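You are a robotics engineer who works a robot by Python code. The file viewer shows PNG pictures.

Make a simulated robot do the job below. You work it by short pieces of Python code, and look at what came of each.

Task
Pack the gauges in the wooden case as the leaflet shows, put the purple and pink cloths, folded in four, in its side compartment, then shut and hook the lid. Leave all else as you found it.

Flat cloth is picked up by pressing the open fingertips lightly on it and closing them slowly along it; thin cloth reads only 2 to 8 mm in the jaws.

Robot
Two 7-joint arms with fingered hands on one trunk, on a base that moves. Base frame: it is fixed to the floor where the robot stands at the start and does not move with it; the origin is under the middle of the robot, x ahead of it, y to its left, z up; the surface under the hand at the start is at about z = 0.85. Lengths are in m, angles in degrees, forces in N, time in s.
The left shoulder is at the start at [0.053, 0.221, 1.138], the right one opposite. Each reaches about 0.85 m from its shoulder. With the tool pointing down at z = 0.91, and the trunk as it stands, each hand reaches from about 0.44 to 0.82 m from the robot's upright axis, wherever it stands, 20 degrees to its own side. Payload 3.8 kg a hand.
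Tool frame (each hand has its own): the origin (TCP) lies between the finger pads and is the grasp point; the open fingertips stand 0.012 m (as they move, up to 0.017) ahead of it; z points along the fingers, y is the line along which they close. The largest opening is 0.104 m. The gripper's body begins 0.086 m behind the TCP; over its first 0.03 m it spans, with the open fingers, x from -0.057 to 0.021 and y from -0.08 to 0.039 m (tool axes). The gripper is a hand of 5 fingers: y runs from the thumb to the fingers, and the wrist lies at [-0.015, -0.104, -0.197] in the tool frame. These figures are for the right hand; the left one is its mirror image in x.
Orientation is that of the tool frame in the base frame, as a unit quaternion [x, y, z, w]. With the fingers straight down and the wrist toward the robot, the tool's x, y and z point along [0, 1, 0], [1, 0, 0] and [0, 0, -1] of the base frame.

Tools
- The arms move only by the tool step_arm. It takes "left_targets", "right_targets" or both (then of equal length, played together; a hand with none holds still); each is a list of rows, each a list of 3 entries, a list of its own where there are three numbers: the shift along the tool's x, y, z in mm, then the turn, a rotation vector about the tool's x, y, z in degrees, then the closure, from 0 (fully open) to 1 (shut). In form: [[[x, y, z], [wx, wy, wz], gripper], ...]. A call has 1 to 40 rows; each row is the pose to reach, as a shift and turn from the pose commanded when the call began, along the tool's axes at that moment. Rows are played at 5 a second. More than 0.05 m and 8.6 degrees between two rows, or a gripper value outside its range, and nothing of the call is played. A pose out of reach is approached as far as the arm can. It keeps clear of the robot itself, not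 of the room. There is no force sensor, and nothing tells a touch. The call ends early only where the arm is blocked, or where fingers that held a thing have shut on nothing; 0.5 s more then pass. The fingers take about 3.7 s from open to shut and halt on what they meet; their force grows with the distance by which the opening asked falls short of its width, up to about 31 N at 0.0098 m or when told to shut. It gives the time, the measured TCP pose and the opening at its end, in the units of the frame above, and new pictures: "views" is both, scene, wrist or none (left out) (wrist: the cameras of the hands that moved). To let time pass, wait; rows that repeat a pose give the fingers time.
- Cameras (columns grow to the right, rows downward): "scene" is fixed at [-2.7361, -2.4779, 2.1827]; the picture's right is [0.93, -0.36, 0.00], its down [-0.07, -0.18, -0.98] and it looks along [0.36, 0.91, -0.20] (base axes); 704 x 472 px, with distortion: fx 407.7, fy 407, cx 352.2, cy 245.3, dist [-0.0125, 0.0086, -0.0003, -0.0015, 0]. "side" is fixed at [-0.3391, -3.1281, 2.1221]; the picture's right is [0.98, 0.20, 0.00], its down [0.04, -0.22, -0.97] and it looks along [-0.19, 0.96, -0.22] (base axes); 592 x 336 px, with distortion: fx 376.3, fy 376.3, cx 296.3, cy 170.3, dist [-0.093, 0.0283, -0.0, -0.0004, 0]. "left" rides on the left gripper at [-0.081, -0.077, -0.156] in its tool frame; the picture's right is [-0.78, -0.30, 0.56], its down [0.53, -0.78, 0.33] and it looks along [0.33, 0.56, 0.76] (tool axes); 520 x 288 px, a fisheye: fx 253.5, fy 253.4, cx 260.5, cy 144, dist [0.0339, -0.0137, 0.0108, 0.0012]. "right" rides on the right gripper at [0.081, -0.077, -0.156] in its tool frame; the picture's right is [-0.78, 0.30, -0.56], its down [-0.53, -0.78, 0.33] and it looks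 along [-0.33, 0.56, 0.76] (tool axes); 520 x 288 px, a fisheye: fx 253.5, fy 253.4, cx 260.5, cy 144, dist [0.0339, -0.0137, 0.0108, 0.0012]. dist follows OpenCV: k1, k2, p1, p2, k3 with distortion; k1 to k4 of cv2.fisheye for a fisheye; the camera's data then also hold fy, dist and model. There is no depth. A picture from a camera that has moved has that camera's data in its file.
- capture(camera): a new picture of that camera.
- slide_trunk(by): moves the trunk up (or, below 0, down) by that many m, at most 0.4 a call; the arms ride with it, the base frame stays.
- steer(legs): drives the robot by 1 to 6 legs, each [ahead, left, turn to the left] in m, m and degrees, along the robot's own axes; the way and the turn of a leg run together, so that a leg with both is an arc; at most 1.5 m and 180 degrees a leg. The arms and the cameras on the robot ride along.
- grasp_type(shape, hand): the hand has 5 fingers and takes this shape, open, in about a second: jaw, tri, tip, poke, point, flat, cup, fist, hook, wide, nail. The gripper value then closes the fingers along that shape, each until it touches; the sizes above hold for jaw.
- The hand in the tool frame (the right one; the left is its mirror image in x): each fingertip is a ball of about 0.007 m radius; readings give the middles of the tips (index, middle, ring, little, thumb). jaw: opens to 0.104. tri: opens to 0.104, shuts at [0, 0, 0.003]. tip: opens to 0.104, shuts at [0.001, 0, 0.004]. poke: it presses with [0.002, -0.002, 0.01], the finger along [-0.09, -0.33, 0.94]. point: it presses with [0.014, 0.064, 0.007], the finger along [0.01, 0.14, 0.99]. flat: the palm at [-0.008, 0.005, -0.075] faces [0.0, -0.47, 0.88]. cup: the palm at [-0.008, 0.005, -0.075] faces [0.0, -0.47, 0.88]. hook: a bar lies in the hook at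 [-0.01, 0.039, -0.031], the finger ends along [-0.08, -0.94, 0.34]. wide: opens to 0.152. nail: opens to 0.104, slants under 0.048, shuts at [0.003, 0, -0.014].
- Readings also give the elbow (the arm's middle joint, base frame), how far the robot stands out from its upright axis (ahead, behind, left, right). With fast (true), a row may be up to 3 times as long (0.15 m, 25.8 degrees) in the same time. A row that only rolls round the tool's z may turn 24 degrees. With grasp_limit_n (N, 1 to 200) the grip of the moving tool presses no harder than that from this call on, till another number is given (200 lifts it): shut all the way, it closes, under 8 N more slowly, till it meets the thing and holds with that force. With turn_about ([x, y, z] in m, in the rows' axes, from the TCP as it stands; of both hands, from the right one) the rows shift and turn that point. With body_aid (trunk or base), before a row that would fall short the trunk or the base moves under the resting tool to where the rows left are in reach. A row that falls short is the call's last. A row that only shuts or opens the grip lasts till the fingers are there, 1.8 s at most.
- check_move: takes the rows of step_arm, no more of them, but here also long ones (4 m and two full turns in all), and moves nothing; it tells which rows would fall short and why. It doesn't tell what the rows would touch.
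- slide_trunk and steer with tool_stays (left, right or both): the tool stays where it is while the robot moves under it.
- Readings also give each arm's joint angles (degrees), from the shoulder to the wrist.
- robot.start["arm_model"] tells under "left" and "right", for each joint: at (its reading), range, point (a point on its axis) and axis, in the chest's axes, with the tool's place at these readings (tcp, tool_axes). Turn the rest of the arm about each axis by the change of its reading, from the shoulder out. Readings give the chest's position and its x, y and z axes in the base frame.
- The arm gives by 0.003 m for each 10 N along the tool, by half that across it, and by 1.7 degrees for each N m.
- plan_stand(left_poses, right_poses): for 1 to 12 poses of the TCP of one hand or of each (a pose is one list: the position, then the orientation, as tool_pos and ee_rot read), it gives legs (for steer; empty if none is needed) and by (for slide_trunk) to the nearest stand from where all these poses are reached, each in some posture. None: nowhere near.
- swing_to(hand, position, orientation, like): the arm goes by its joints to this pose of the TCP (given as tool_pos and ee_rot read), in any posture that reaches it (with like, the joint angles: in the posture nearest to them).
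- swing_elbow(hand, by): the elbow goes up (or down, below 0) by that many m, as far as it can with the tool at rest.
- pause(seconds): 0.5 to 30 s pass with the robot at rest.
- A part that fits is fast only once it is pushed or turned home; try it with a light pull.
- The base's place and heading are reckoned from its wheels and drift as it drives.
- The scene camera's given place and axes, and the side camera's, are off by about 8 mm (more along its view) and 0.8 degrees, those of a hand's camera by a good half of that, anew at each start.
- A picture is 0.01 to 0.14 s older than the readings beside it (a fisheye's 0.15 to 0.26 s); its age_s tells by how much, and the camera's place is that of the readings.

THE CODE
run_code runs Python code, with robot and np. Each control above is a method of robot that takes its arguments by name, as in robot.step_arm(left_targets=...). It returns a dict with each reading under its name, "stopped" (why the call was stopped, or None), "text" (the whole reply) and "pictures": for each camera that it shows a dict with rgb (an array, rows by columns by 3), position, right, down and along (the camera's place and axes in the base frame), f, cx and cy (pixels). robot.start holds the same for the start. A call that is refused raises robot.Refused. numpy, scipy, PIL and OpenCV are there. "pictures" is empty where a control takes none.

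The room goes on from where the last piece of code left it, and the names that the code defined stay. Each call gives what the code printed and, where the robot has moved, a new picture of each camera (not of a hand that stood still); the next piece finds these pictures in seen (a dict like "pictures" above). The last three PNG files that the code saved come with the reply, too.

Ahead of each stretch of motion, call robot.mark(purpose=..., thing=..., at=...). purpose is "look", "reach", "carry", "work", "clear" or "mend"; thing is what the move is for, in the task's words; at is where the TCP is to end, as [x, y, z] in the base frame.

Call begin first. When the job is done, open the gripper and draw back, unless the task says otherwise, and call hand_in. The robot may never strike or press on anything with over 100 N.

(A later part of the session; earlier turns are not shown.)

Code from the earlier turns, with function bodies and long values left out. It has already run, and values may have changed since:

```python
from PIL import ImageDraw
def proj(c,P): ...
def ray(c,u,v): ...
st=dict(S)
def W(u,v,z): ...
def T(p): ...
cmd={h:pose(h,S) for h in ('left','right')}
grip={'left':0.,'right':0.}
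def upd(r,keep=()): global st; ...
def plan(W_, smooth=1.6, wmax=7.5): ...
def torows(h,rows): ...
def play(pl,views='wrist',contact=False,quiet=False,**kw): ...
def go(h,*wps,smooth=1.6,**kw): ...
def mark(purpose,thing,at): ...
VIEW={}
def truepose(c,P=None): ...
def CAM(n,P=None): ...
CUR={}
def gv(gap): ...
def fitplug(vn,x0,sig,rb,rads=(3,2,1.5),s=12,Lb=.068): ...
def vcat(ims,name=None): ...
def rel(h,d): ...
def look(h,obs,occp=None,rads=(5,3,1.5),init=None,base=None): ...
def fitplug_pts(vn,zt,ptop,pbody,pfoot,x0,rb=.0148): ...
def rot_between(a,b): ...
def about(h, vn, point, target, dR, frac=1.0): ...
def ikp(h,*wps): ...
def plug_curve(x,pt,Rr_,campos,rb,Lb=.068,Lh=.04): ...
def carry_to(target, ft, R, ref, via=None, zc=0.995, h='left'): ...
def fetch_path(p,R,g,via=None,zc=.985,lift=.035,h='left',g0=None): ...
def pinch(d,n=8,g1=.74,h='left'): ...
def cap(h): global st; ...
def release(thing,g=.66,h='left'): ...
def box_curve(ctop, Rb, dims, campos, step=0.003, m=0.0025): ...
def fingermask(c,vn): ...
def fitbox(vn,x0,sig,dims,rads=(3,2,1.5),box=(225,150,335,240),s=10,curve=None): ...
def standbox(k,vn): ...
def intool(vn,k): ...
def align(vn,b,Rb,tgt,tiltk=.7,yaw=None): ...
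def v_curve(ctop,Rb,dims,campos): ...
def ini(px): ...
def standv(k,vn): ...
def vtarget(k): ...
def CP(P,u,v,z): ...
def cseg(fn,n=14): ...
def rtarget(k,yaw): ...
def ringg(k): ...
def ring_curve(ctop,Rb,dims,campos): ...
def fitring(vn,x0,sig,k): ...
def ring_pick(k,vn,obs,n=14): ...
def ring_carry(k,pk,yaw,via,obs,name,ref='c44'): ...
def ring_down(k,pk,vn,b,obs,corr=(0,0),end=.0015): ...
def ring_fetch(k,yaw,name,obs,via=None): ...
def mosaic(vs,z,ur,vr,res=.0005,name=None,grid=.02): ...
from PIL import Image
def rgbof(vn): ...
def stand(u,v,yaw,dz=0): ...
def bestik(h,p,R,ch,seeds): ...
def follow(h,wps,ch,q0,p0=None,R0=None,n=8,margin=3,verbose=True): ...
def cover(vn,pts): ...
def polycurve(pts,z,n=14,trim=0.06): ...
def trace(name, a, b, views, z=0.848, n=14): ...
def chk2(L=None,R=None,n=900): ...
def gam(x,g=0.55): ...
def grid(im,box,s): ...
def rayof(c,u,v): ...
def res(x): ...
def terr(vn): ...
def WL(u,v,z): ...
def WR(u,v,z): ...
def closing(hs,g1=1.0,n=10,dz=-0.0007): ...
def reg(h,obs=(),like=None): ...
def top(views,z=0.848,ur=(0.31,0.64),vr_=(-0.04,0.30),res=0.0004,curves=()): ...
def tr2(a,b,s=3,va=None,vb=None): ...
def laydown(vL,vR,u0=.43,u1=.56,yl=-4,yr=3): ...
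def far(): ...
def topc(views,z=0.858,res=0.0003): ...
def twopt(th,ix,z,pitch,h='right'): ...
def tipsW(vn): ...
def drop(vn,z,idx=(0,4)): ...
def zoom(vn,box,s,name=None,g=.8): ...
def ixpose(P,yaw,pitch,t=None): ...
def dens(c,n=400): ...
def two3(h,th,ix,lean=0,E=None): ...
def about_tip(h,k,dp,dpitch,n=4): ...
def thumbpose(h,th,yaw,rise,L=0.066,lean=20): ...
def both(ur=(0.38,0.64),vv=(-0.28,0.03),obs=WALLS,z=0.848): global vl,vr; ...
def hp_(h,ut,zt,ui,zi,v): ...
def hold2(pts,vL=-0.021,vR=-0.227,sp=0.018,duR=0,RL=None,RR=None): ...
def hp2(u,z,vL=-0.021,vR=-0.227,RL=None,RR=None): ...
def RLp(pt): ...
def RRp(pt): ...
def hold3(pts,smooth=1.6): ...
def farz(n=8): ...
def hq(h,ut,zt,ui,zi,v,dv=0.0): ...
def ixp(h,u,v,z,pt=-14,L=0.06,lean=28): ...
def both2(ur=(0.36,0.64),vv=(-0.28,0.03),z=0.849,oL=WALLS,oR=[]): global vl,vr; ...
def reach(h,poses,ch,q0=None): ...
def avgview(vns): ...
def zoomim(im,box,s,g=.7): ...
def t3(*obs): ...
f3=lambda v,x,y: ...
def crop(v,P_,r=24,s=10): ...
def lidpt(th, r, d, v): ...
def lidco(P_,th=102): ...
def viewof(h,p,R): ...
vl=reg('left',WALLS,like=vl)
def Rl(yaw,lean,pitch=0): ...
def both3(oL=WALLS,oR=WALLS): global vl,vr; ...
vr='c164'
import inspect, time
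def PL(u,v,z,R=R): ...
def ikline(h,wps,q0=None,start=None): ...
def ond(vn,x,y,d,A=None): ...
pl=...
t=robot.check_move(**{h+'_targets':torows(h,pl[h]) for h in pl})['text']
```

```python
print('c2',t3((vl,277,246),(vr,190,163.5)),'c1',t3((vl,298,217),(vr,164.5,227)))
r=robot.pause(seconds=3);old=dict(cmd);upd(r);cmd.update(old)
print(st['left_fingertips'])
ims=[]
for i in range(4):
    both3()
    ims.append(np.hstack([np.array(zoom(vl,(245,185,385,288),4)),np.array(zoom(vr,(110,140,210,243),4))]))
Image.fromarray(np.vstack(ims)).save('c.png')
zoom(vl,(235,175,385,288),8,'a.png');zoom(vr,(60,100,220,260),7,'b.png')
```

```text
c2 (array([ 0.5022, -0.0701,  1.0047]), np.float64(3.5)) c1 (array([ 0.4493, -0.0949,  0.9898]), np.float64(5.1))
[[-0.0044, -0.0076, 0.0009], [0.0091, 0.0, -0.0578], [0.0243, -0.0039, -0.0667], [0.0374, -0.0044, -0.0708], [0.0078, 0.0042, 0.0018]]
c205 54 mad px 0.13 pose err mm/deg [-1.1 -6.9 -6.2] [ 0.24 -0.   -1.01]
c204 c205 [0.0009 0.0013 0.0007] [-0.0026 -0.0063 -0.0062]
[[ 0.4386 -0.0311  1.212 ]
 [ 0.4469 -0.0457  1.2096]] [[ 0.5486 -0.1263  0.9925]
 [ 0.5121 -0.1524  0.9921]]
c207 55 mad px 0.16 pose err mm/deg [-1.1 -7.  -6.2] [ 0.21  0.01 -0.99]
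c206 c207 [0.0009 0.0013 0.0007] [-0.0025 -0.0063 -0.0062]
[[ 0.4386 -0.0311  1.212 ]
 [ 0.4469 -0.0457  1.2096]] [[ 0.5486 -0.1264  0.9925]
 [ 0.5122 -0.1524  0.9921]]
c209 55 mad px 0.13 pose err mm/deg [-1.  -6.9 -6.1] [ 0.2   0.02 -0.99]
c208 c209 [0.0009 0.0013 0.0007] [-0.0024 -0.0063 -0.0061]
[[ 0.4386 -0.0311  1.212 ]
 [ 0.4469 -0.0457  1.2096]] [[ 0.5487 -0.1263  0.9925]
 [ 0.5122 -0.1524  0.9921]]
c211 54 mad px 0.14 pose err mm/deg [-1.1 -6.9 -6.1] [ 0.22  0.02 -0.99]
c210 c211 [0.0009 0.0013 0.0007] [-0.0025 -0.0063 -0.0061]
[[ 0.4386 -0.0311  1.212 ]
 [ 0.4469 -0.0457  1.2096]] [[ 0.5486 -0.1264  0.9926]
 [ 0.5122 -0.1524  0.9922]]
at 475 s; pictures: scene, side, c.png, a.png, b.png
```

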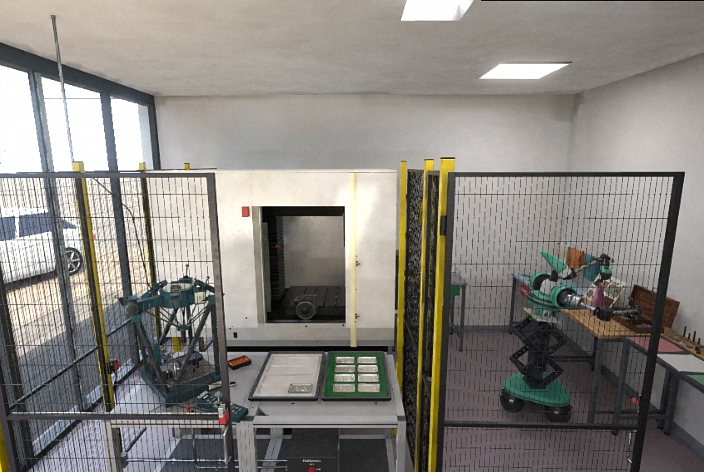

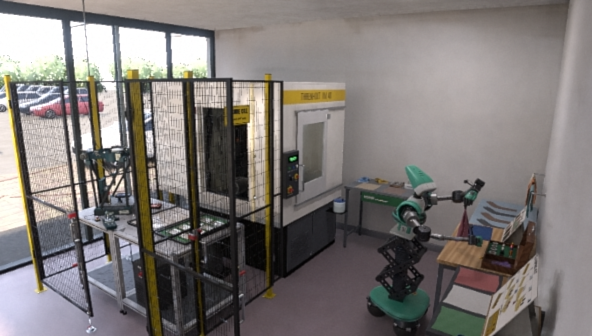

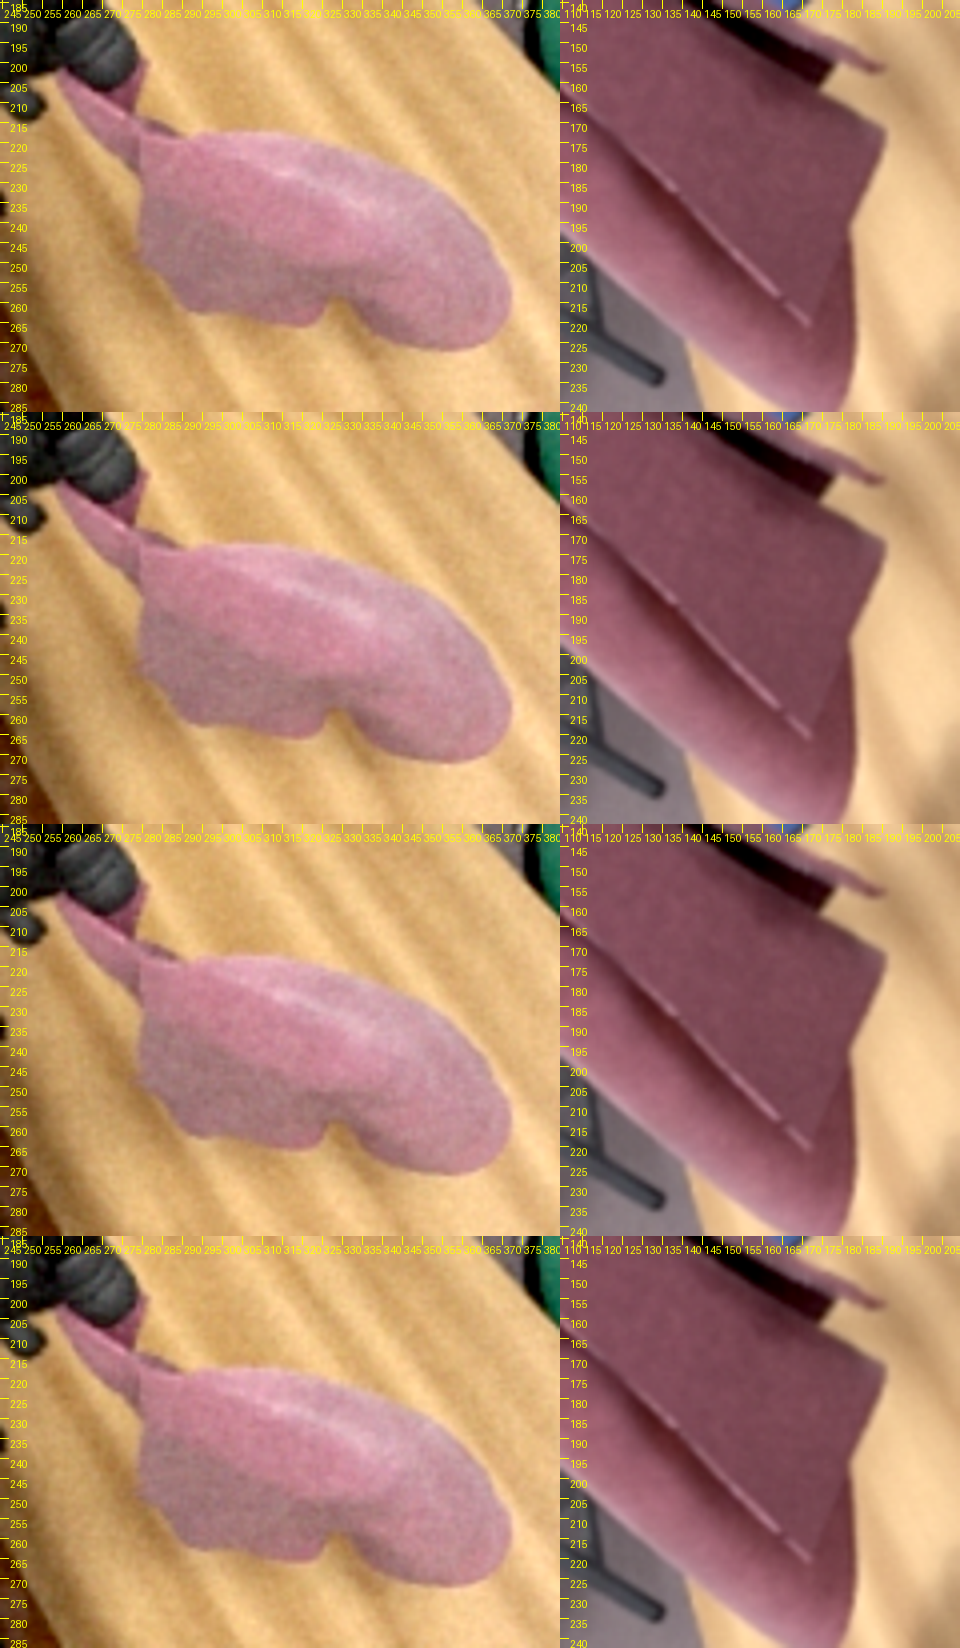

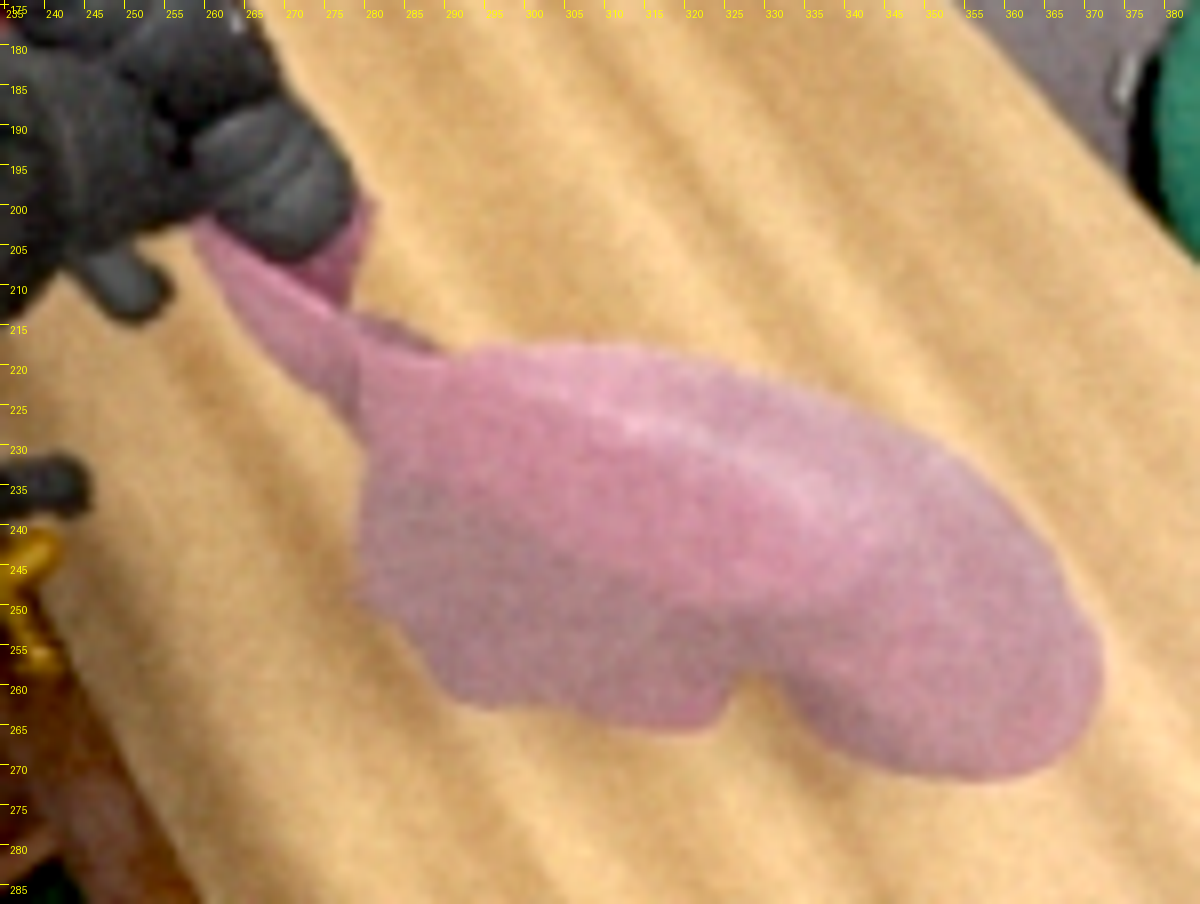

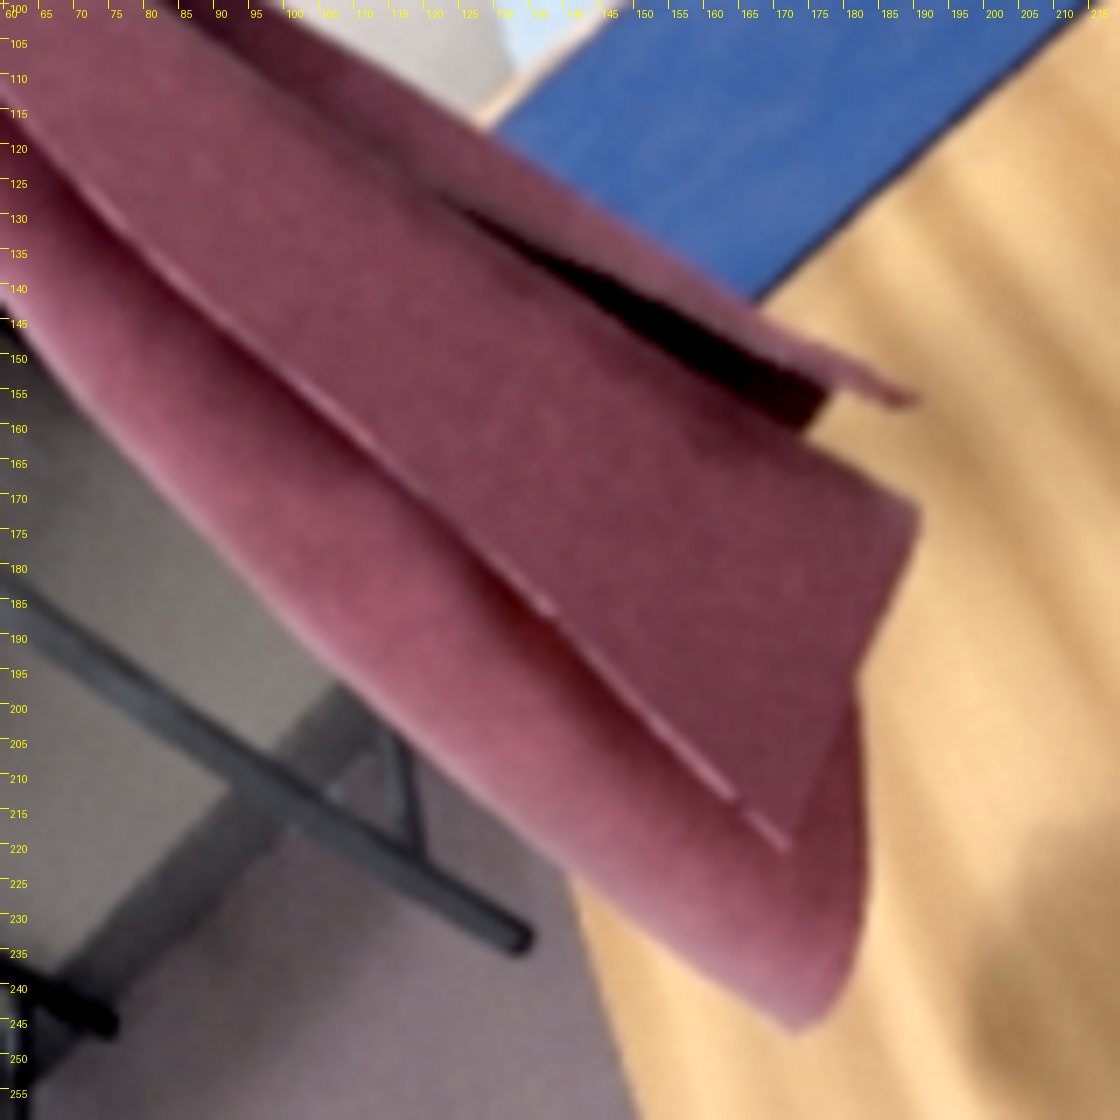

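```python
tw=tipsW(vr)[[0,4]]
print([np.round(proj(CAM(vl),W(*p)),1) for p in tw])
print([k for k in CUR])
for nm,a,b in (('c2',(278.5,249.5),(191,156.5)),('c2b',(281,251),(191,156.5)),('knee',(291,261),(179,153))):
    print(nm,t3((vl,)+a,(vr,)+b))
# epipolar curve of the right-view corner in the left view
I=zoom(vl,(215,175,345,288),9);d=ImageDraw.Draw(I)
for px,col in (((191,156.5),'red'),((171.5,220.5),'blue'),((191,172),'green'),((150,135),'cyan')):
    c=CAM(vr);rr=ray(c,*px);rr/=np.linalg.norm(rr)
    for t in np.arange(0.17,0.33,0.01):
        P=np.array(c['position'])+t*rr;x,y=proj(CAM(vl),P);x=(x-215+.5)*9;y=(y-175+.5)*9
        d.ellipse([x-2,y-2,x+2,y+2],fill=col);d.text((x+3,y),'%d'%(t*1000+.5),fill=col)
for p in tw:
    x,y=proj(CAM(vl),W(*p));x=(x-215+.5)*9;y=(y-175+.5)*9;d.ellipse([x-3,y-3,x+3,y+3],fill='yellow')
I.save('a.png')
c=CAM(vr);rr=ray(c,191,156.5);rr/=np.linalg.norm(rr)
for t in (0.22,0.23,0.24,0.25,0.26): P=T(np.array(c['position'])+t*rr);print(t,P,np.linalg.norm(P-np.array([0.44,-0.037,1.205])).round(3))
```

```text
[array([243.2, 235.5]), array([252.5, 211.7])]
['mat', 'r1', 'r2', 'r3', 'r4', 'org', 'orgB', 'blu', 'bluB', 'red', 'redB', 'yel', 'yelB', 'sS', 'sL', 'h1', 'h2', 'h3', 'h4', 'p1', 'p2', 'p3', 'p4', 's1', 's2', 'k1', 'k2', '@plc5', '@plc6', '@plc7', '@plc8', '@plc9', '@plc10', '@plc16', '@plc17', 'orgIn', '@plc19', '@plc20', '@plc21', '@plc23', '@plc24', '@plc25', 'sLc27', 'sLc19', 'sLc20', 'sLc4', 'sLc5', 'bxc28', 'bxc29', 'bxc30', 'sSc32', 'sSc4', 'bxc33', 'bxc34', 'vAc3', 'vAc15', 'vAc16', 'vAc19', 'vAc27', 'vBc2', 'vBc3', 'vBc15', 'vBc16', 'vBc36', 'bxc37', 'bxc38', 'gB', 'wBi', 'dL', 'dR', 'wFi', 'wFo', 'wRi', 'wRo', 'wLi', 'wLo', '@p4', '@k2', 'bxc39', 'vAc41', 'bxc42', '@p3', 'bxc43', 'bxc46', 'bxc47', 'bxc48', 'bxc50', 'rin4',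 '@p2', '@p1', 'bxc51', 'bxc52', 'bxc54', 'bxc55', 'bxc56', 'bxc58', 'bxc59', 'bxc60', 'puF', 'puR', 'puN', 'puL', 'piF', 'piL', 'piR', 'piN']
c2 (array([ 0.5048, -0.064 ,  1.0053]), np.float64(1.2))
c2b (array([ 0.5039, -0.0604,  1.0027]), np.float64(0.7))
knee (array([ 0.4977, -0.0385,  1.0019]), np.float64(2.3))
0.22 [ 0.5048 -0.0813  1.0162] 0.204
0.23 [ 0.5041 -0.073   1.0107] 0.208
0.24 [ 0.5035 -0.0646  1.0052] 0.211
0.25 [ 0.5028 -0.0563  0.9997] 0.216
0.26 [ 0.5021 -0.048   0.9942] 0.22
at 475 s; pictures: a.png
```

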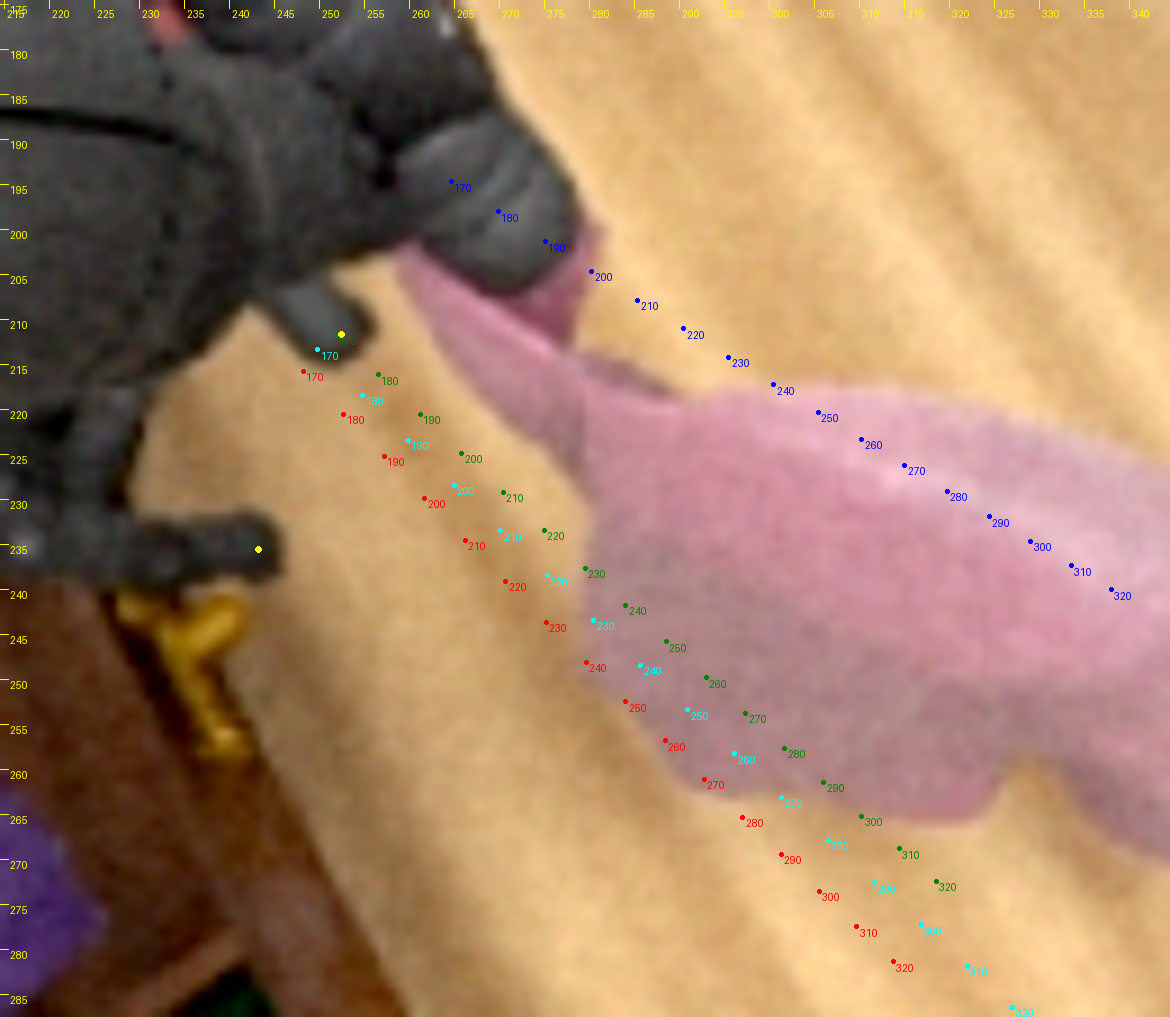

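```python
def Raxes(y,z):
    y=W(*y)-W(0,0,0);z=W(*z)-W(0,0,0);y/=np.linalg.norm(y);z=z-y*(z@y);z/=np.linalg.norm(z);return np.c_[np.cross(y,z),y,z]
yv=np.array([0.94,0.24,0.22]);hv=np.array([-0.25,0.97,0.0])
R2=Raxes(yv,hv+np.array([0.05,0.02,-0.2]))
eR=terr(vr).copy();tpR=np.array([0.002,-0.0005,0.0035])
def PR(u,v,z,R=None): R=R2 if R is None else R;return W(*(np.array([u,v,z])-eR))-R@tpR
C2=np.array([0.504,-0.063,1.005]);G2=C2+hv*0.009+np.array([-0.3,0.12,0.94])*0.009
pre=G2-hv*0.032
print(G2,pre)
chk2(R=[(PR(*pre),R2),(PR(*G2),R2)])
print(ikline('right',[(PR(*pre),R2),(PR(*G2),R2)]))
mark('mend','pink cloth second corner',PR(*G2))
r=robot.grasp_type(shape='tri',hand='right');old=dict(cmd);upd(r);cmd['left']=old['left'];grip['right']=0
print(st['right_fingertips'])
r=go('right',(PR(*(G2-hv*0.06)),R2,gv(0.03),0.03),(PR(*pre),R2,gv(0.018),0.015),views=None)
both3(oL=[])
print(st['right_fingertips'])
zoom(vl,(225,175,345,288),9,'a.png');zoom(vr,(130,100,300,260),7,'b.png')
```

```text
[ 0.4991 -0.0532  1.0135] [ 0.5071 -0.0842  1.0135]
every row is in reach
--
(np.float64(0.0), [56, 61, -61, 108, 161, -24, -20])
[[0.0082, 0.054, 0.004], [-0.0084, 0.0515, 0.0042], [-0.0252, -0.0071, -0.0567], [-0.0364, -0.0079, -0.0618], [-0.0005, -0.0585, 0.0016]]
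right T [ 0.5102 -0.0808  1.0186] yaw,pitch,roll [14.3 12.4 78.6] gap 0.0212 q [40.9, 57.2, -39.5, 105.1, 142.9, -32.7, -5.6] t 478.5
   err mm [-1.1  0.6  0.2] rows 10
c213 44 mad px 0.21 pose err mm/deg [ 0.9 -7.  -5.7] [ 0.06  0.2  -0.84]
c212 c213 [0.0009 0.0013 0.0007] [-0.0006 -0.0064 -0.0057]
[[ 0.4381 -0.0313  1.2122]
 [ 0.4465 -0.0459  1.2098]] [[ 0.5206 -0.0791  1.0245]
 [ 0.4916 -0.089   1.0091]]
[[0.0095, 0.0148, 0.0035], [-0.0089, 0.0162, 0.0031], [-0.0252, -0.0071, -0.0567], [-0.0353, -0.0073, -0.0617], [0.0005, -0.0183, 0.0024]]
at 479 s; pictures: scene, right, side, a.png, b.png
```

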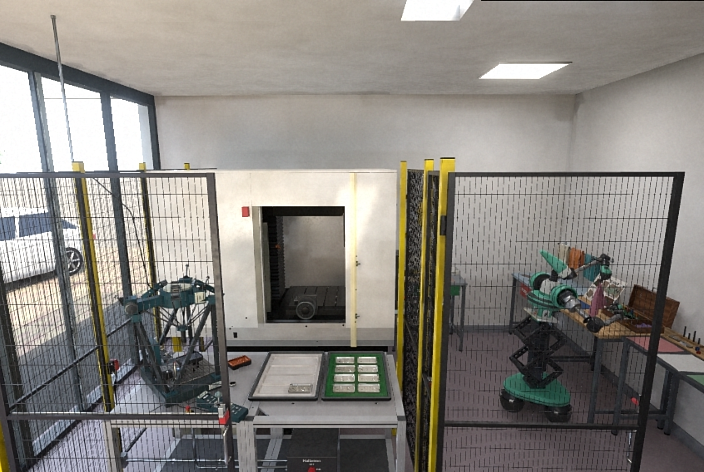

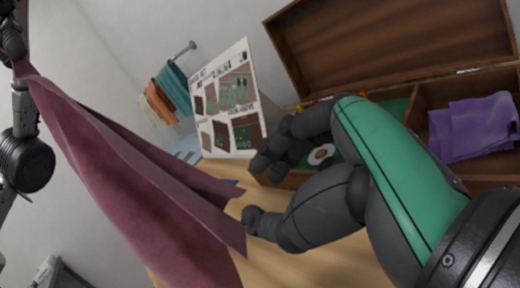

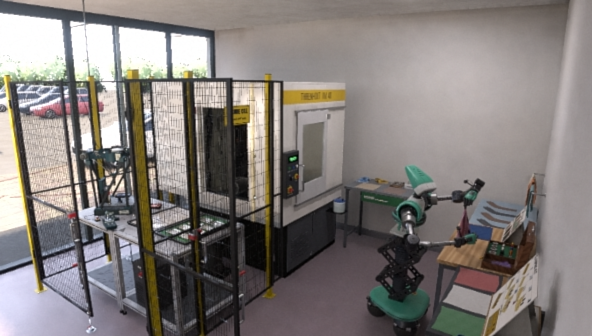

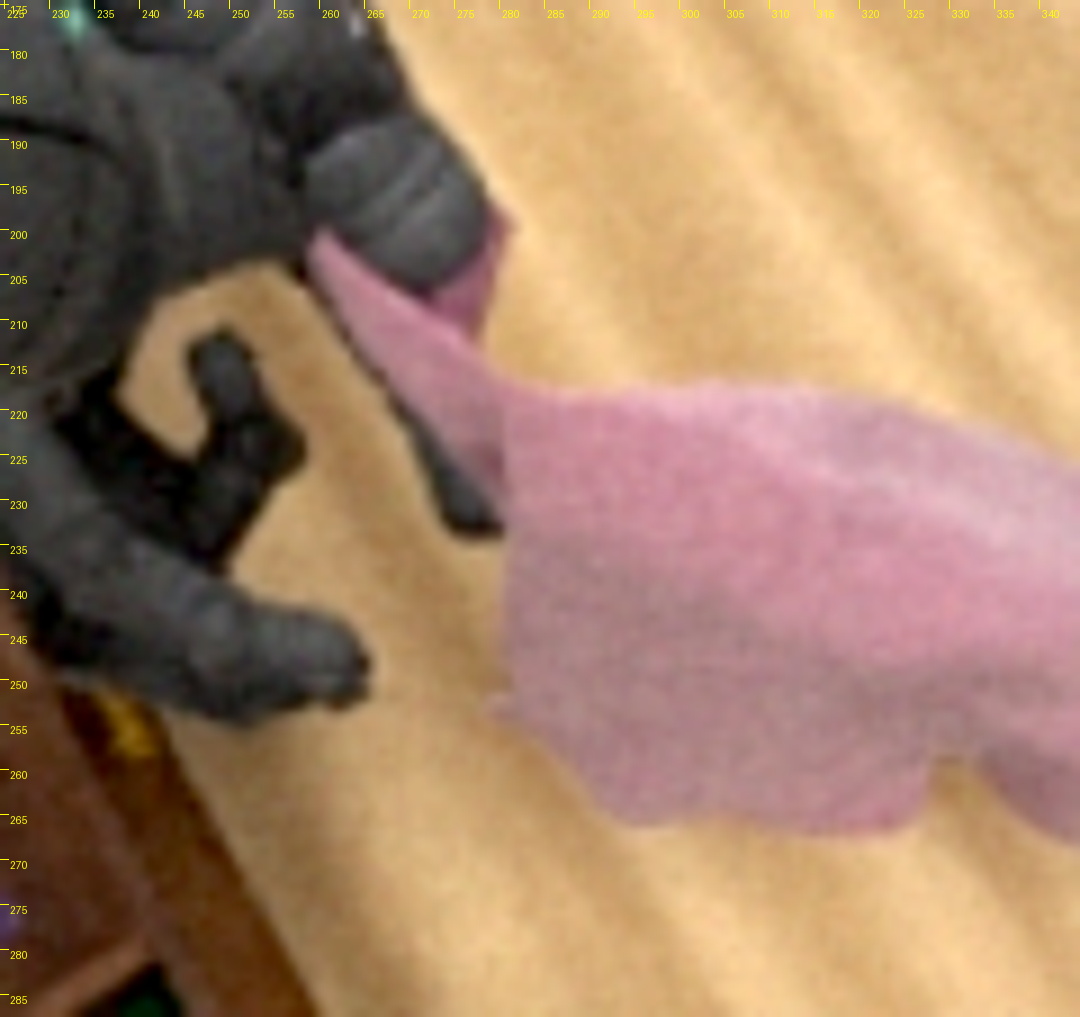

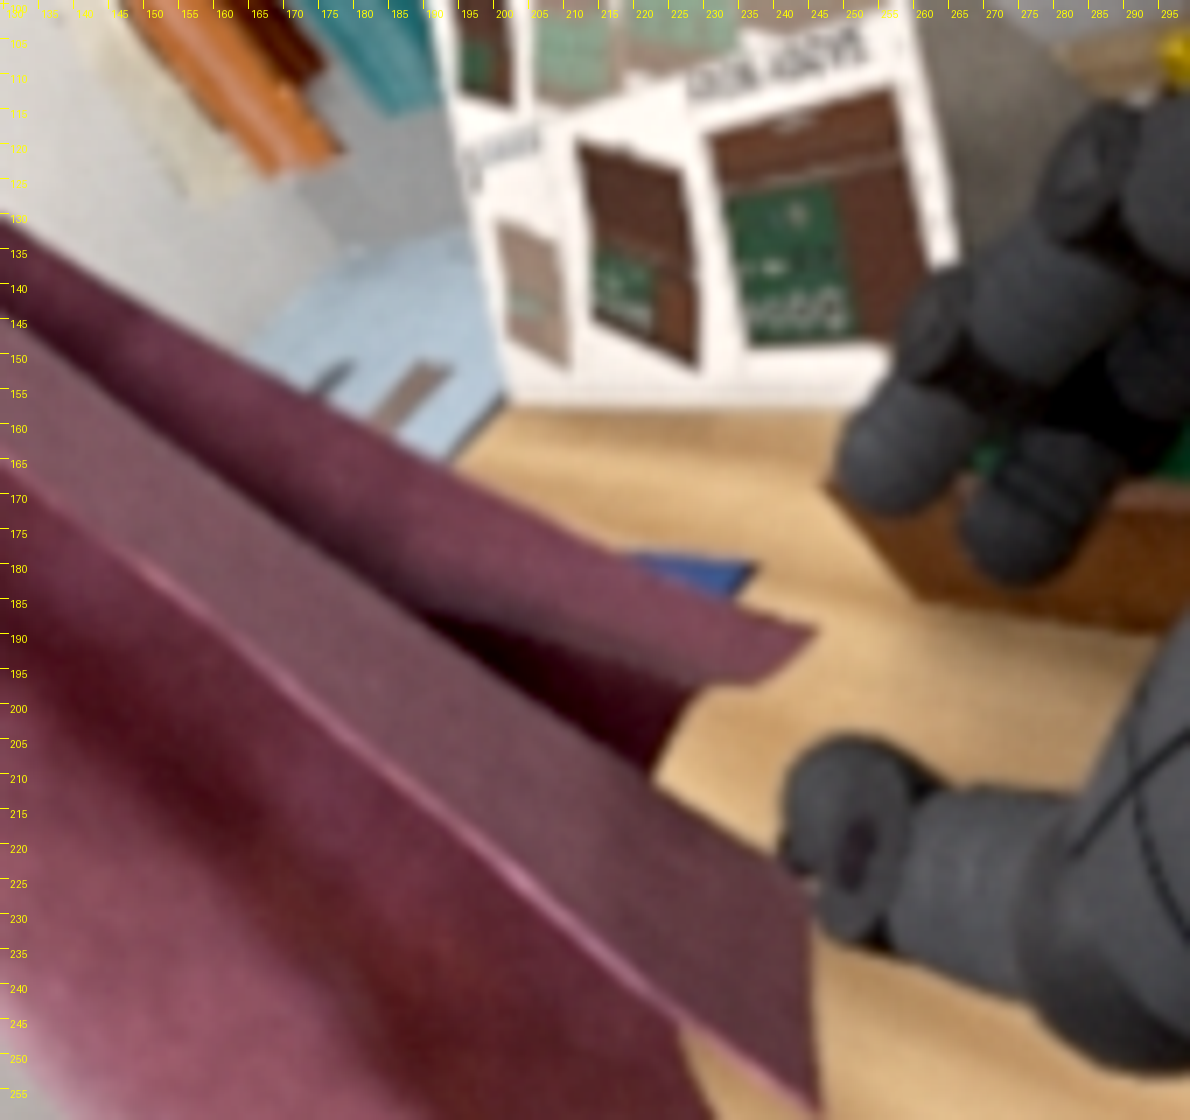

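```python
time.sleep(1.5)
both3(oL=[])
tw=tipsW(vr)[[0,1,4]];print(tw)
print([np.round(proj(CAM(vl),W(*p)),1) for p in tw],[np.round(proj(CAM(vr),W(*p)),1) for p in tw])
zoom(vl,(245,205,325,285),13,'a.png');zoom(vr,(190,140,300,250),9,'b.png')
print('c2',t3((vl,278.5+1,253+1),(vr,246.5,189.5)))
print('lower edge',t3((vl,287+1,258+1),(vr,237,197.5)),t3((vl,293+1,265+1),(vr,230,197.5)))
```

```text
c215 43 mad px 0.15 pose err mm/deg [ 1.1 -6.8 -5.7] [ 0.02  0.26 -0.83]
c214 c215 [0.0009 0.0013 0.0007] [-0.0003 -0.0062 -0.0057]
[[ 0.4381 -0.0313  1.2122]
 [ 0.4465 -0.0459  1.2098]] [[ 0.5209 -0.0789  1.0245]
 [ 0.4918 -0.0888  1.0091]]
[[ 0.5209 -0.0789  1.0245]
 [ 0.5268 -0.0816  1.0072]
 [ 0.4918 -0.0888  1.0091]]
[array([260.9, 245.9]), array([261.9, 248.3]), array([276.4, 231.4])] [array([257.5, 164.8]), array([276.2, 174.9]), array([254. , 208.6])]
c2 (array([ 0.5085, -0.057 ,  1.0062]), np.float64(0.4))
lower edge (array([ 0.5022, -0.0437,  1.0014]), np.float64(0.3)) (array([ 0.5012, -0.0297,  0.9996]), np.float64(0.0))
at 479 s; pictures: a.png, b.png
```

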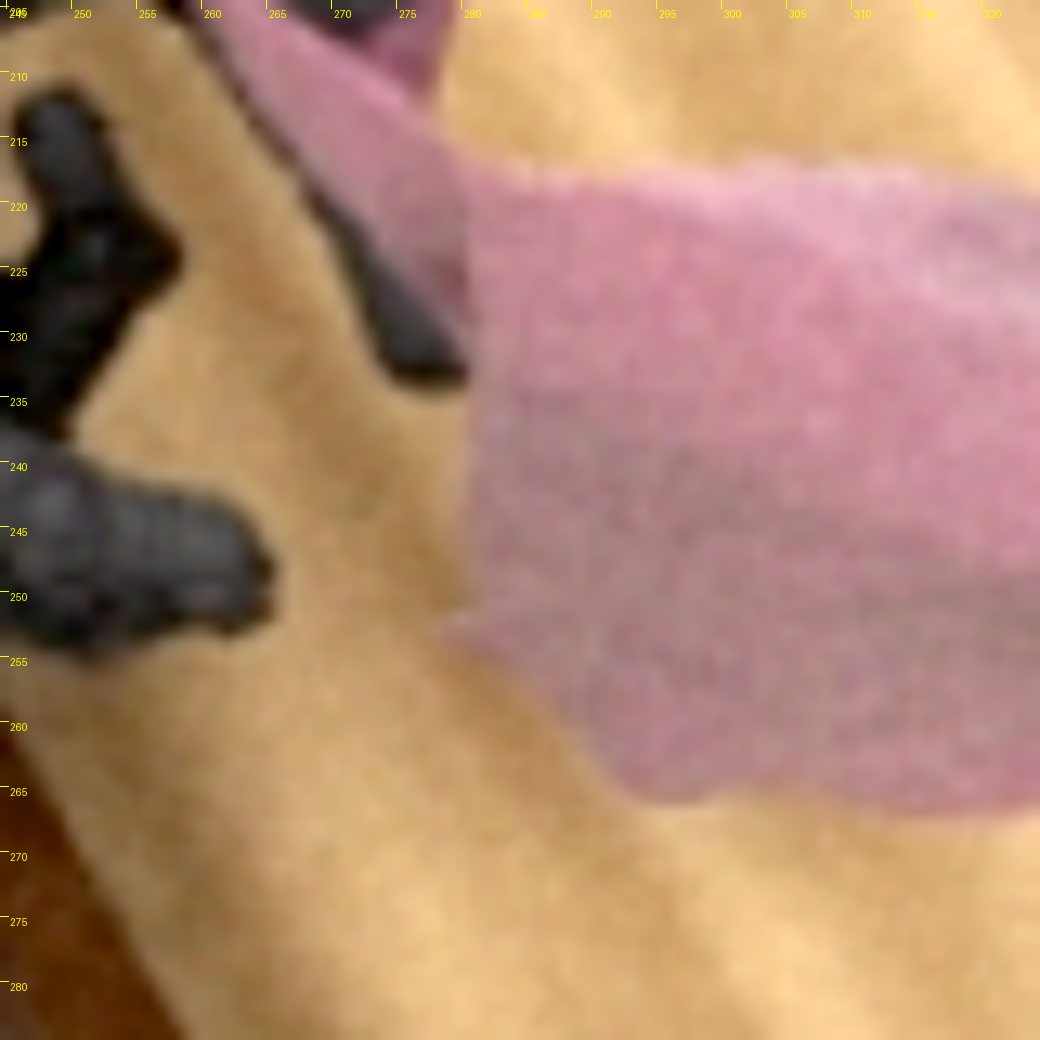

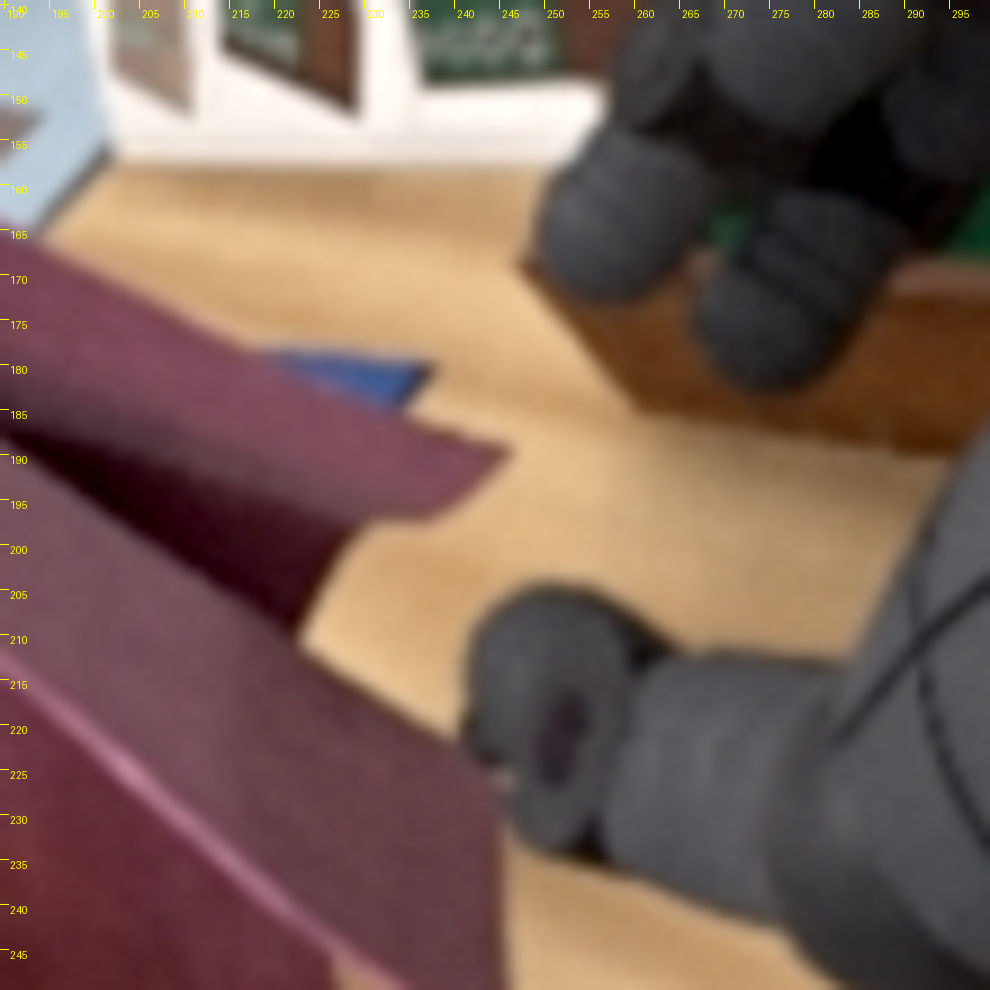

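```python
print('lobe',t3(('c211',191,172),(vr,245,226)))
eR=terr(vr).copy();tpR=np.array([0.001,-0.0012,0.003])
hv=np.array([-0.46,0.89,0.0]);R2=Raxes([0.87,0.45,0.2],hv+np.array([0.05,0.02,-0.2]))
G2=np.array([0.5025,-0.047,1.0145])
mark('mend','pink cloth second corner',PR(*G2))
r=go('right',(PR(*(G2-hv*0.024)),R2,gv(0.013),0.012),(PR(*G2),R2,gv(0.013),0.010),views=None,smooth=1.2)
time.sleep(1)
both3(oL=[])
tw=tipsW(vr)[[0,1,4]];print(tw)
zoom(vl,(245,205,325,285),13,'a.png');zoom(vr,(190,140,300,250),9,'b.png')
```

```text
lobe (array([ 0.4897, -0.0398,  0.9735]), np.float64(0.2))
right T [ 0.5067 -0.0431  1.0198] yaw,pitch,roll [27.3 11.6 78.2] gap 0.0113 q [50.0, 47.3, -44.4, 95.0, 139.5, -46.8, -3.8] t 480.1
   err mm [ 1.3 -0.1 -0.2] rows 6
c217 43 mad px 0.12 pose err mm/deg [ 1.3 -5.9 -5.6] [ 0.03  0.32 -0.77]
c216 c217 [0.0009 0.0013 0.0007] [-0.0002 -0.0053 -0.0056]
[[ 0.4386 -0.031   1.2121]
 [ 0.4469 -0.0456  1.2097]] [[ 0.5148 -0.0378  1.0245]
 [ 0.4922 -0.052   1.0102]]
[[ 0.5148 -0.0378  1.0245]
 [ 0.5191 -0.0391  1.0074]
 [ 0.4922 -0.052   1.0102]]
at 482 s; pictures: scene, right, side, a.png, b.png
```

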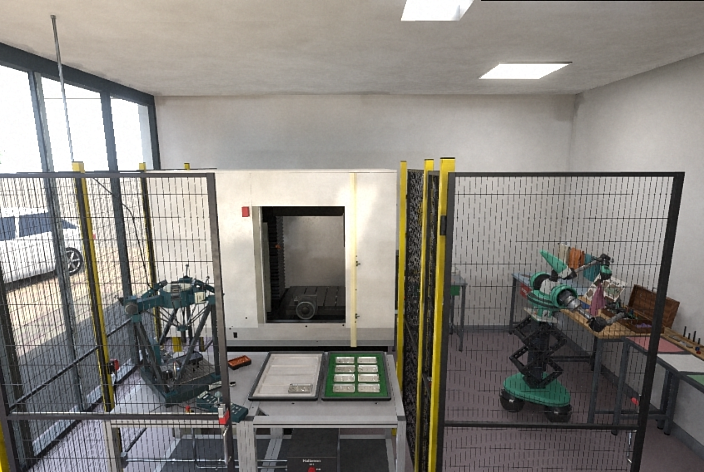

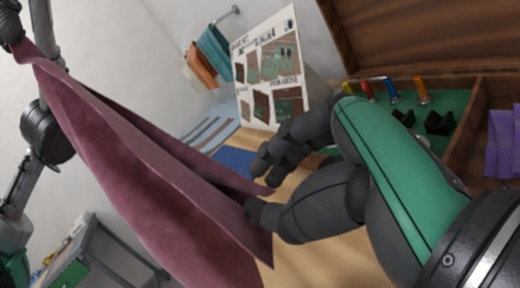

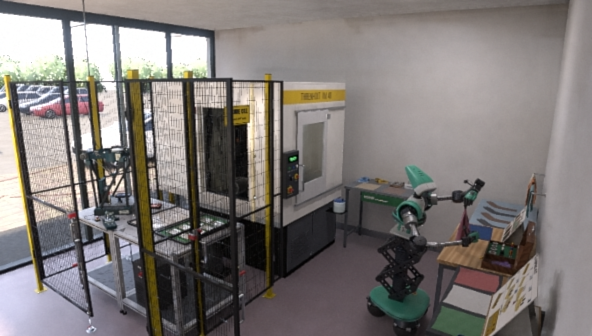

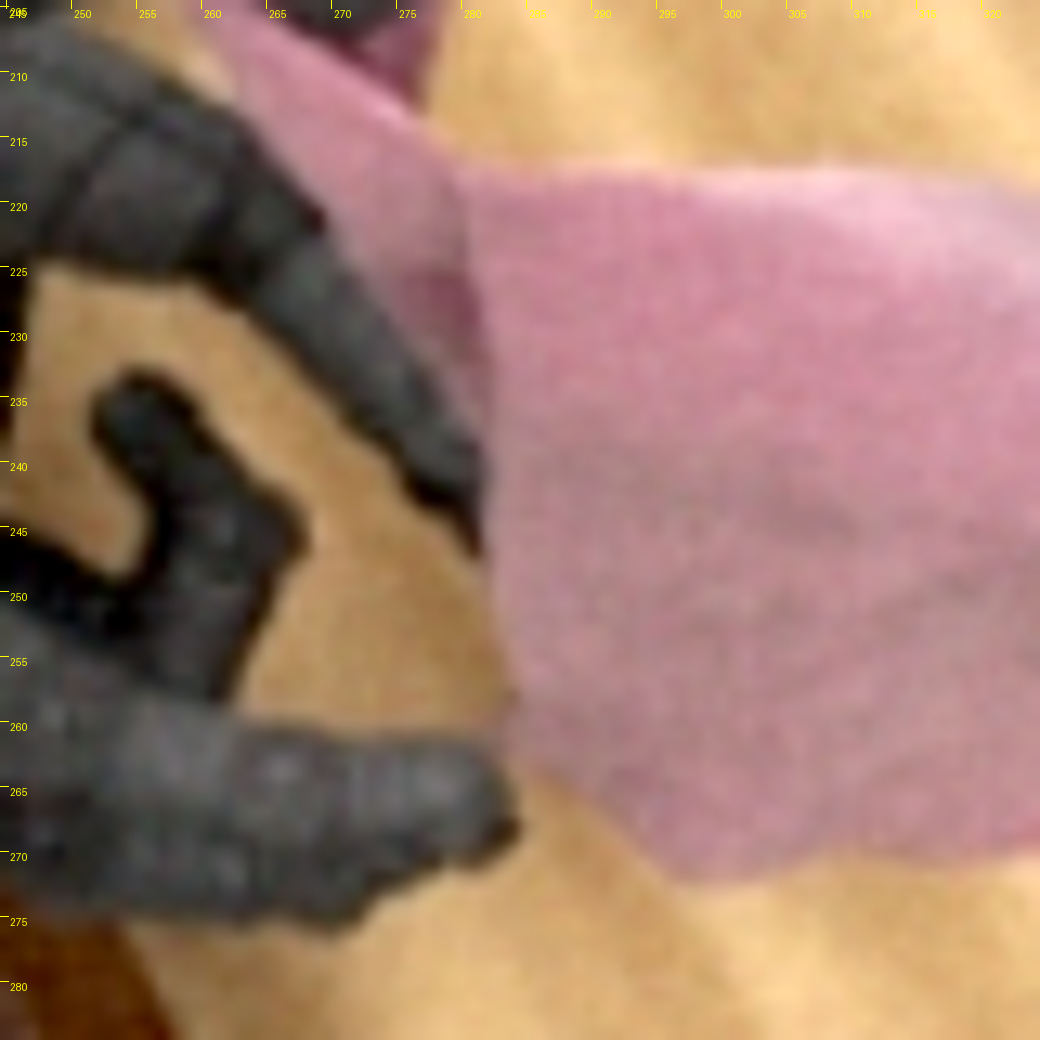

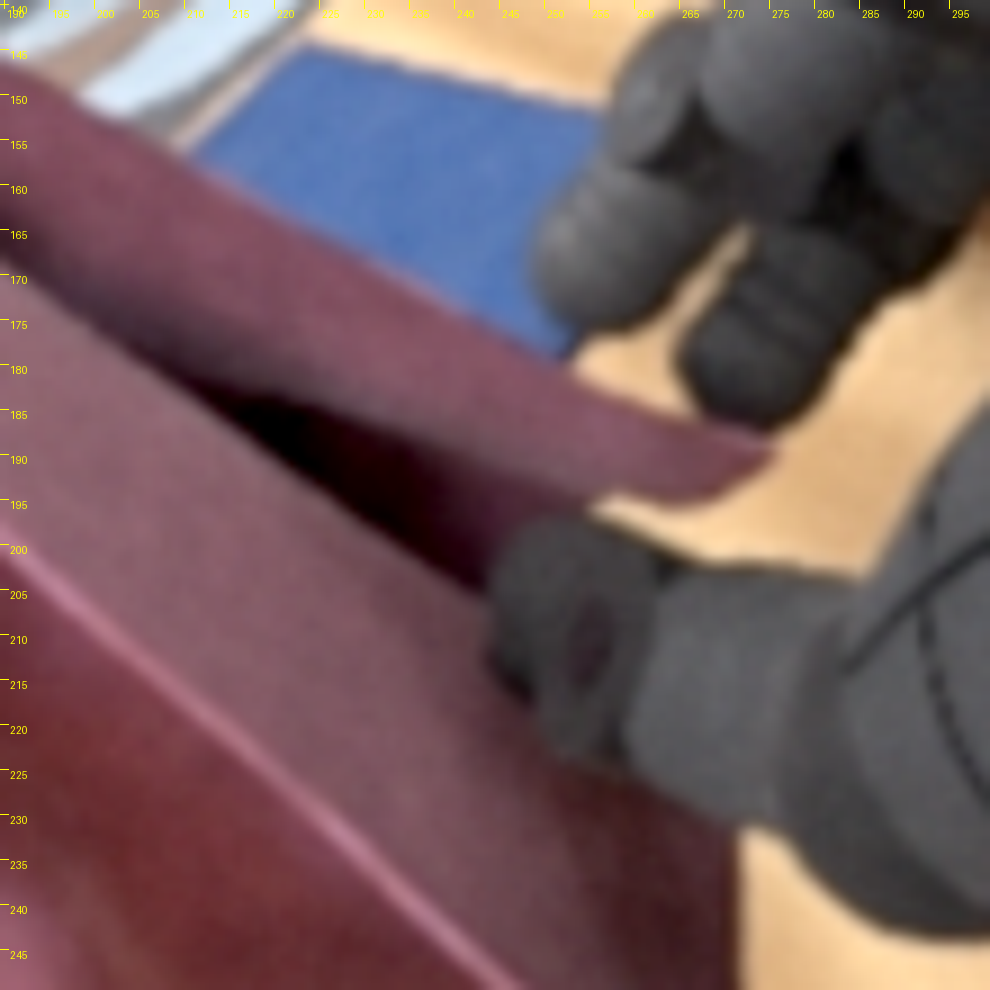

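```python
time.sleep(1.5)
both3(oL=[])
tw=tipsW(vr)[[0,1,4]]
print([np.round(proj(CAM(vl),W(*p)),1) for p in tw])
pt,Rtr=truepose(VIEW[vr])
def intool(P): return np.round(Rtr.T@(W(*P)-pt)*1000,1)
for nm,a,b in (('tip',(282,262),(276,189.5)),('low',(291,266),(264,195.5)),('edge',(284,256),(240,174))):
    P,e=t3((vl,a[0]+1,a[1]+.5),(vr,)+b);print(nm,P,e,intool(P))
print(np.round(np.array(st['right_fingertips'])[[0,1,4]]*1000,1))
zoom(vl,(260,235,310,285),20,'a.png');zoom(vr,(220,150,300,230),12,'b.png')
```

```text
c219 43 mad px 0.11 pose err mm/deg [ 1.7 -5.8 -5.6] [ 0.01  0.38 -0.76]
c218 c219 [0.0009 0.0013 0.0007] [ 0.0002 -0.0052 -0.0056]
[[ 0.4386 -0.031   1.2121]
 [ 0.4469 -0.0456  1.2097]] [[ 0.5153 -0.0376  1.0245]
 [ 0.4926 -0.0519  1.0103]]
[array([278. , 265.8]), array([279.5, 267.4]), array([288.4, 250. ])]
tip [ 0.513  -0.0437  1.0015] 0.6 [-13.3   4.9   4.2]
low [ 0.5051 -0.031   0.9979] 0.1 [-13.5   2.9  19.4]
edge [ 0.4991 -0.0409  1.0314] 1.8 [19.3 -0.3  6.3]
[[  8.7  14.    4.1]
 [ -8.9  13.8   4.6]
 [ -0.4 -14.9   3.3]]
at 485 s; pictures: a.png, b.png
```

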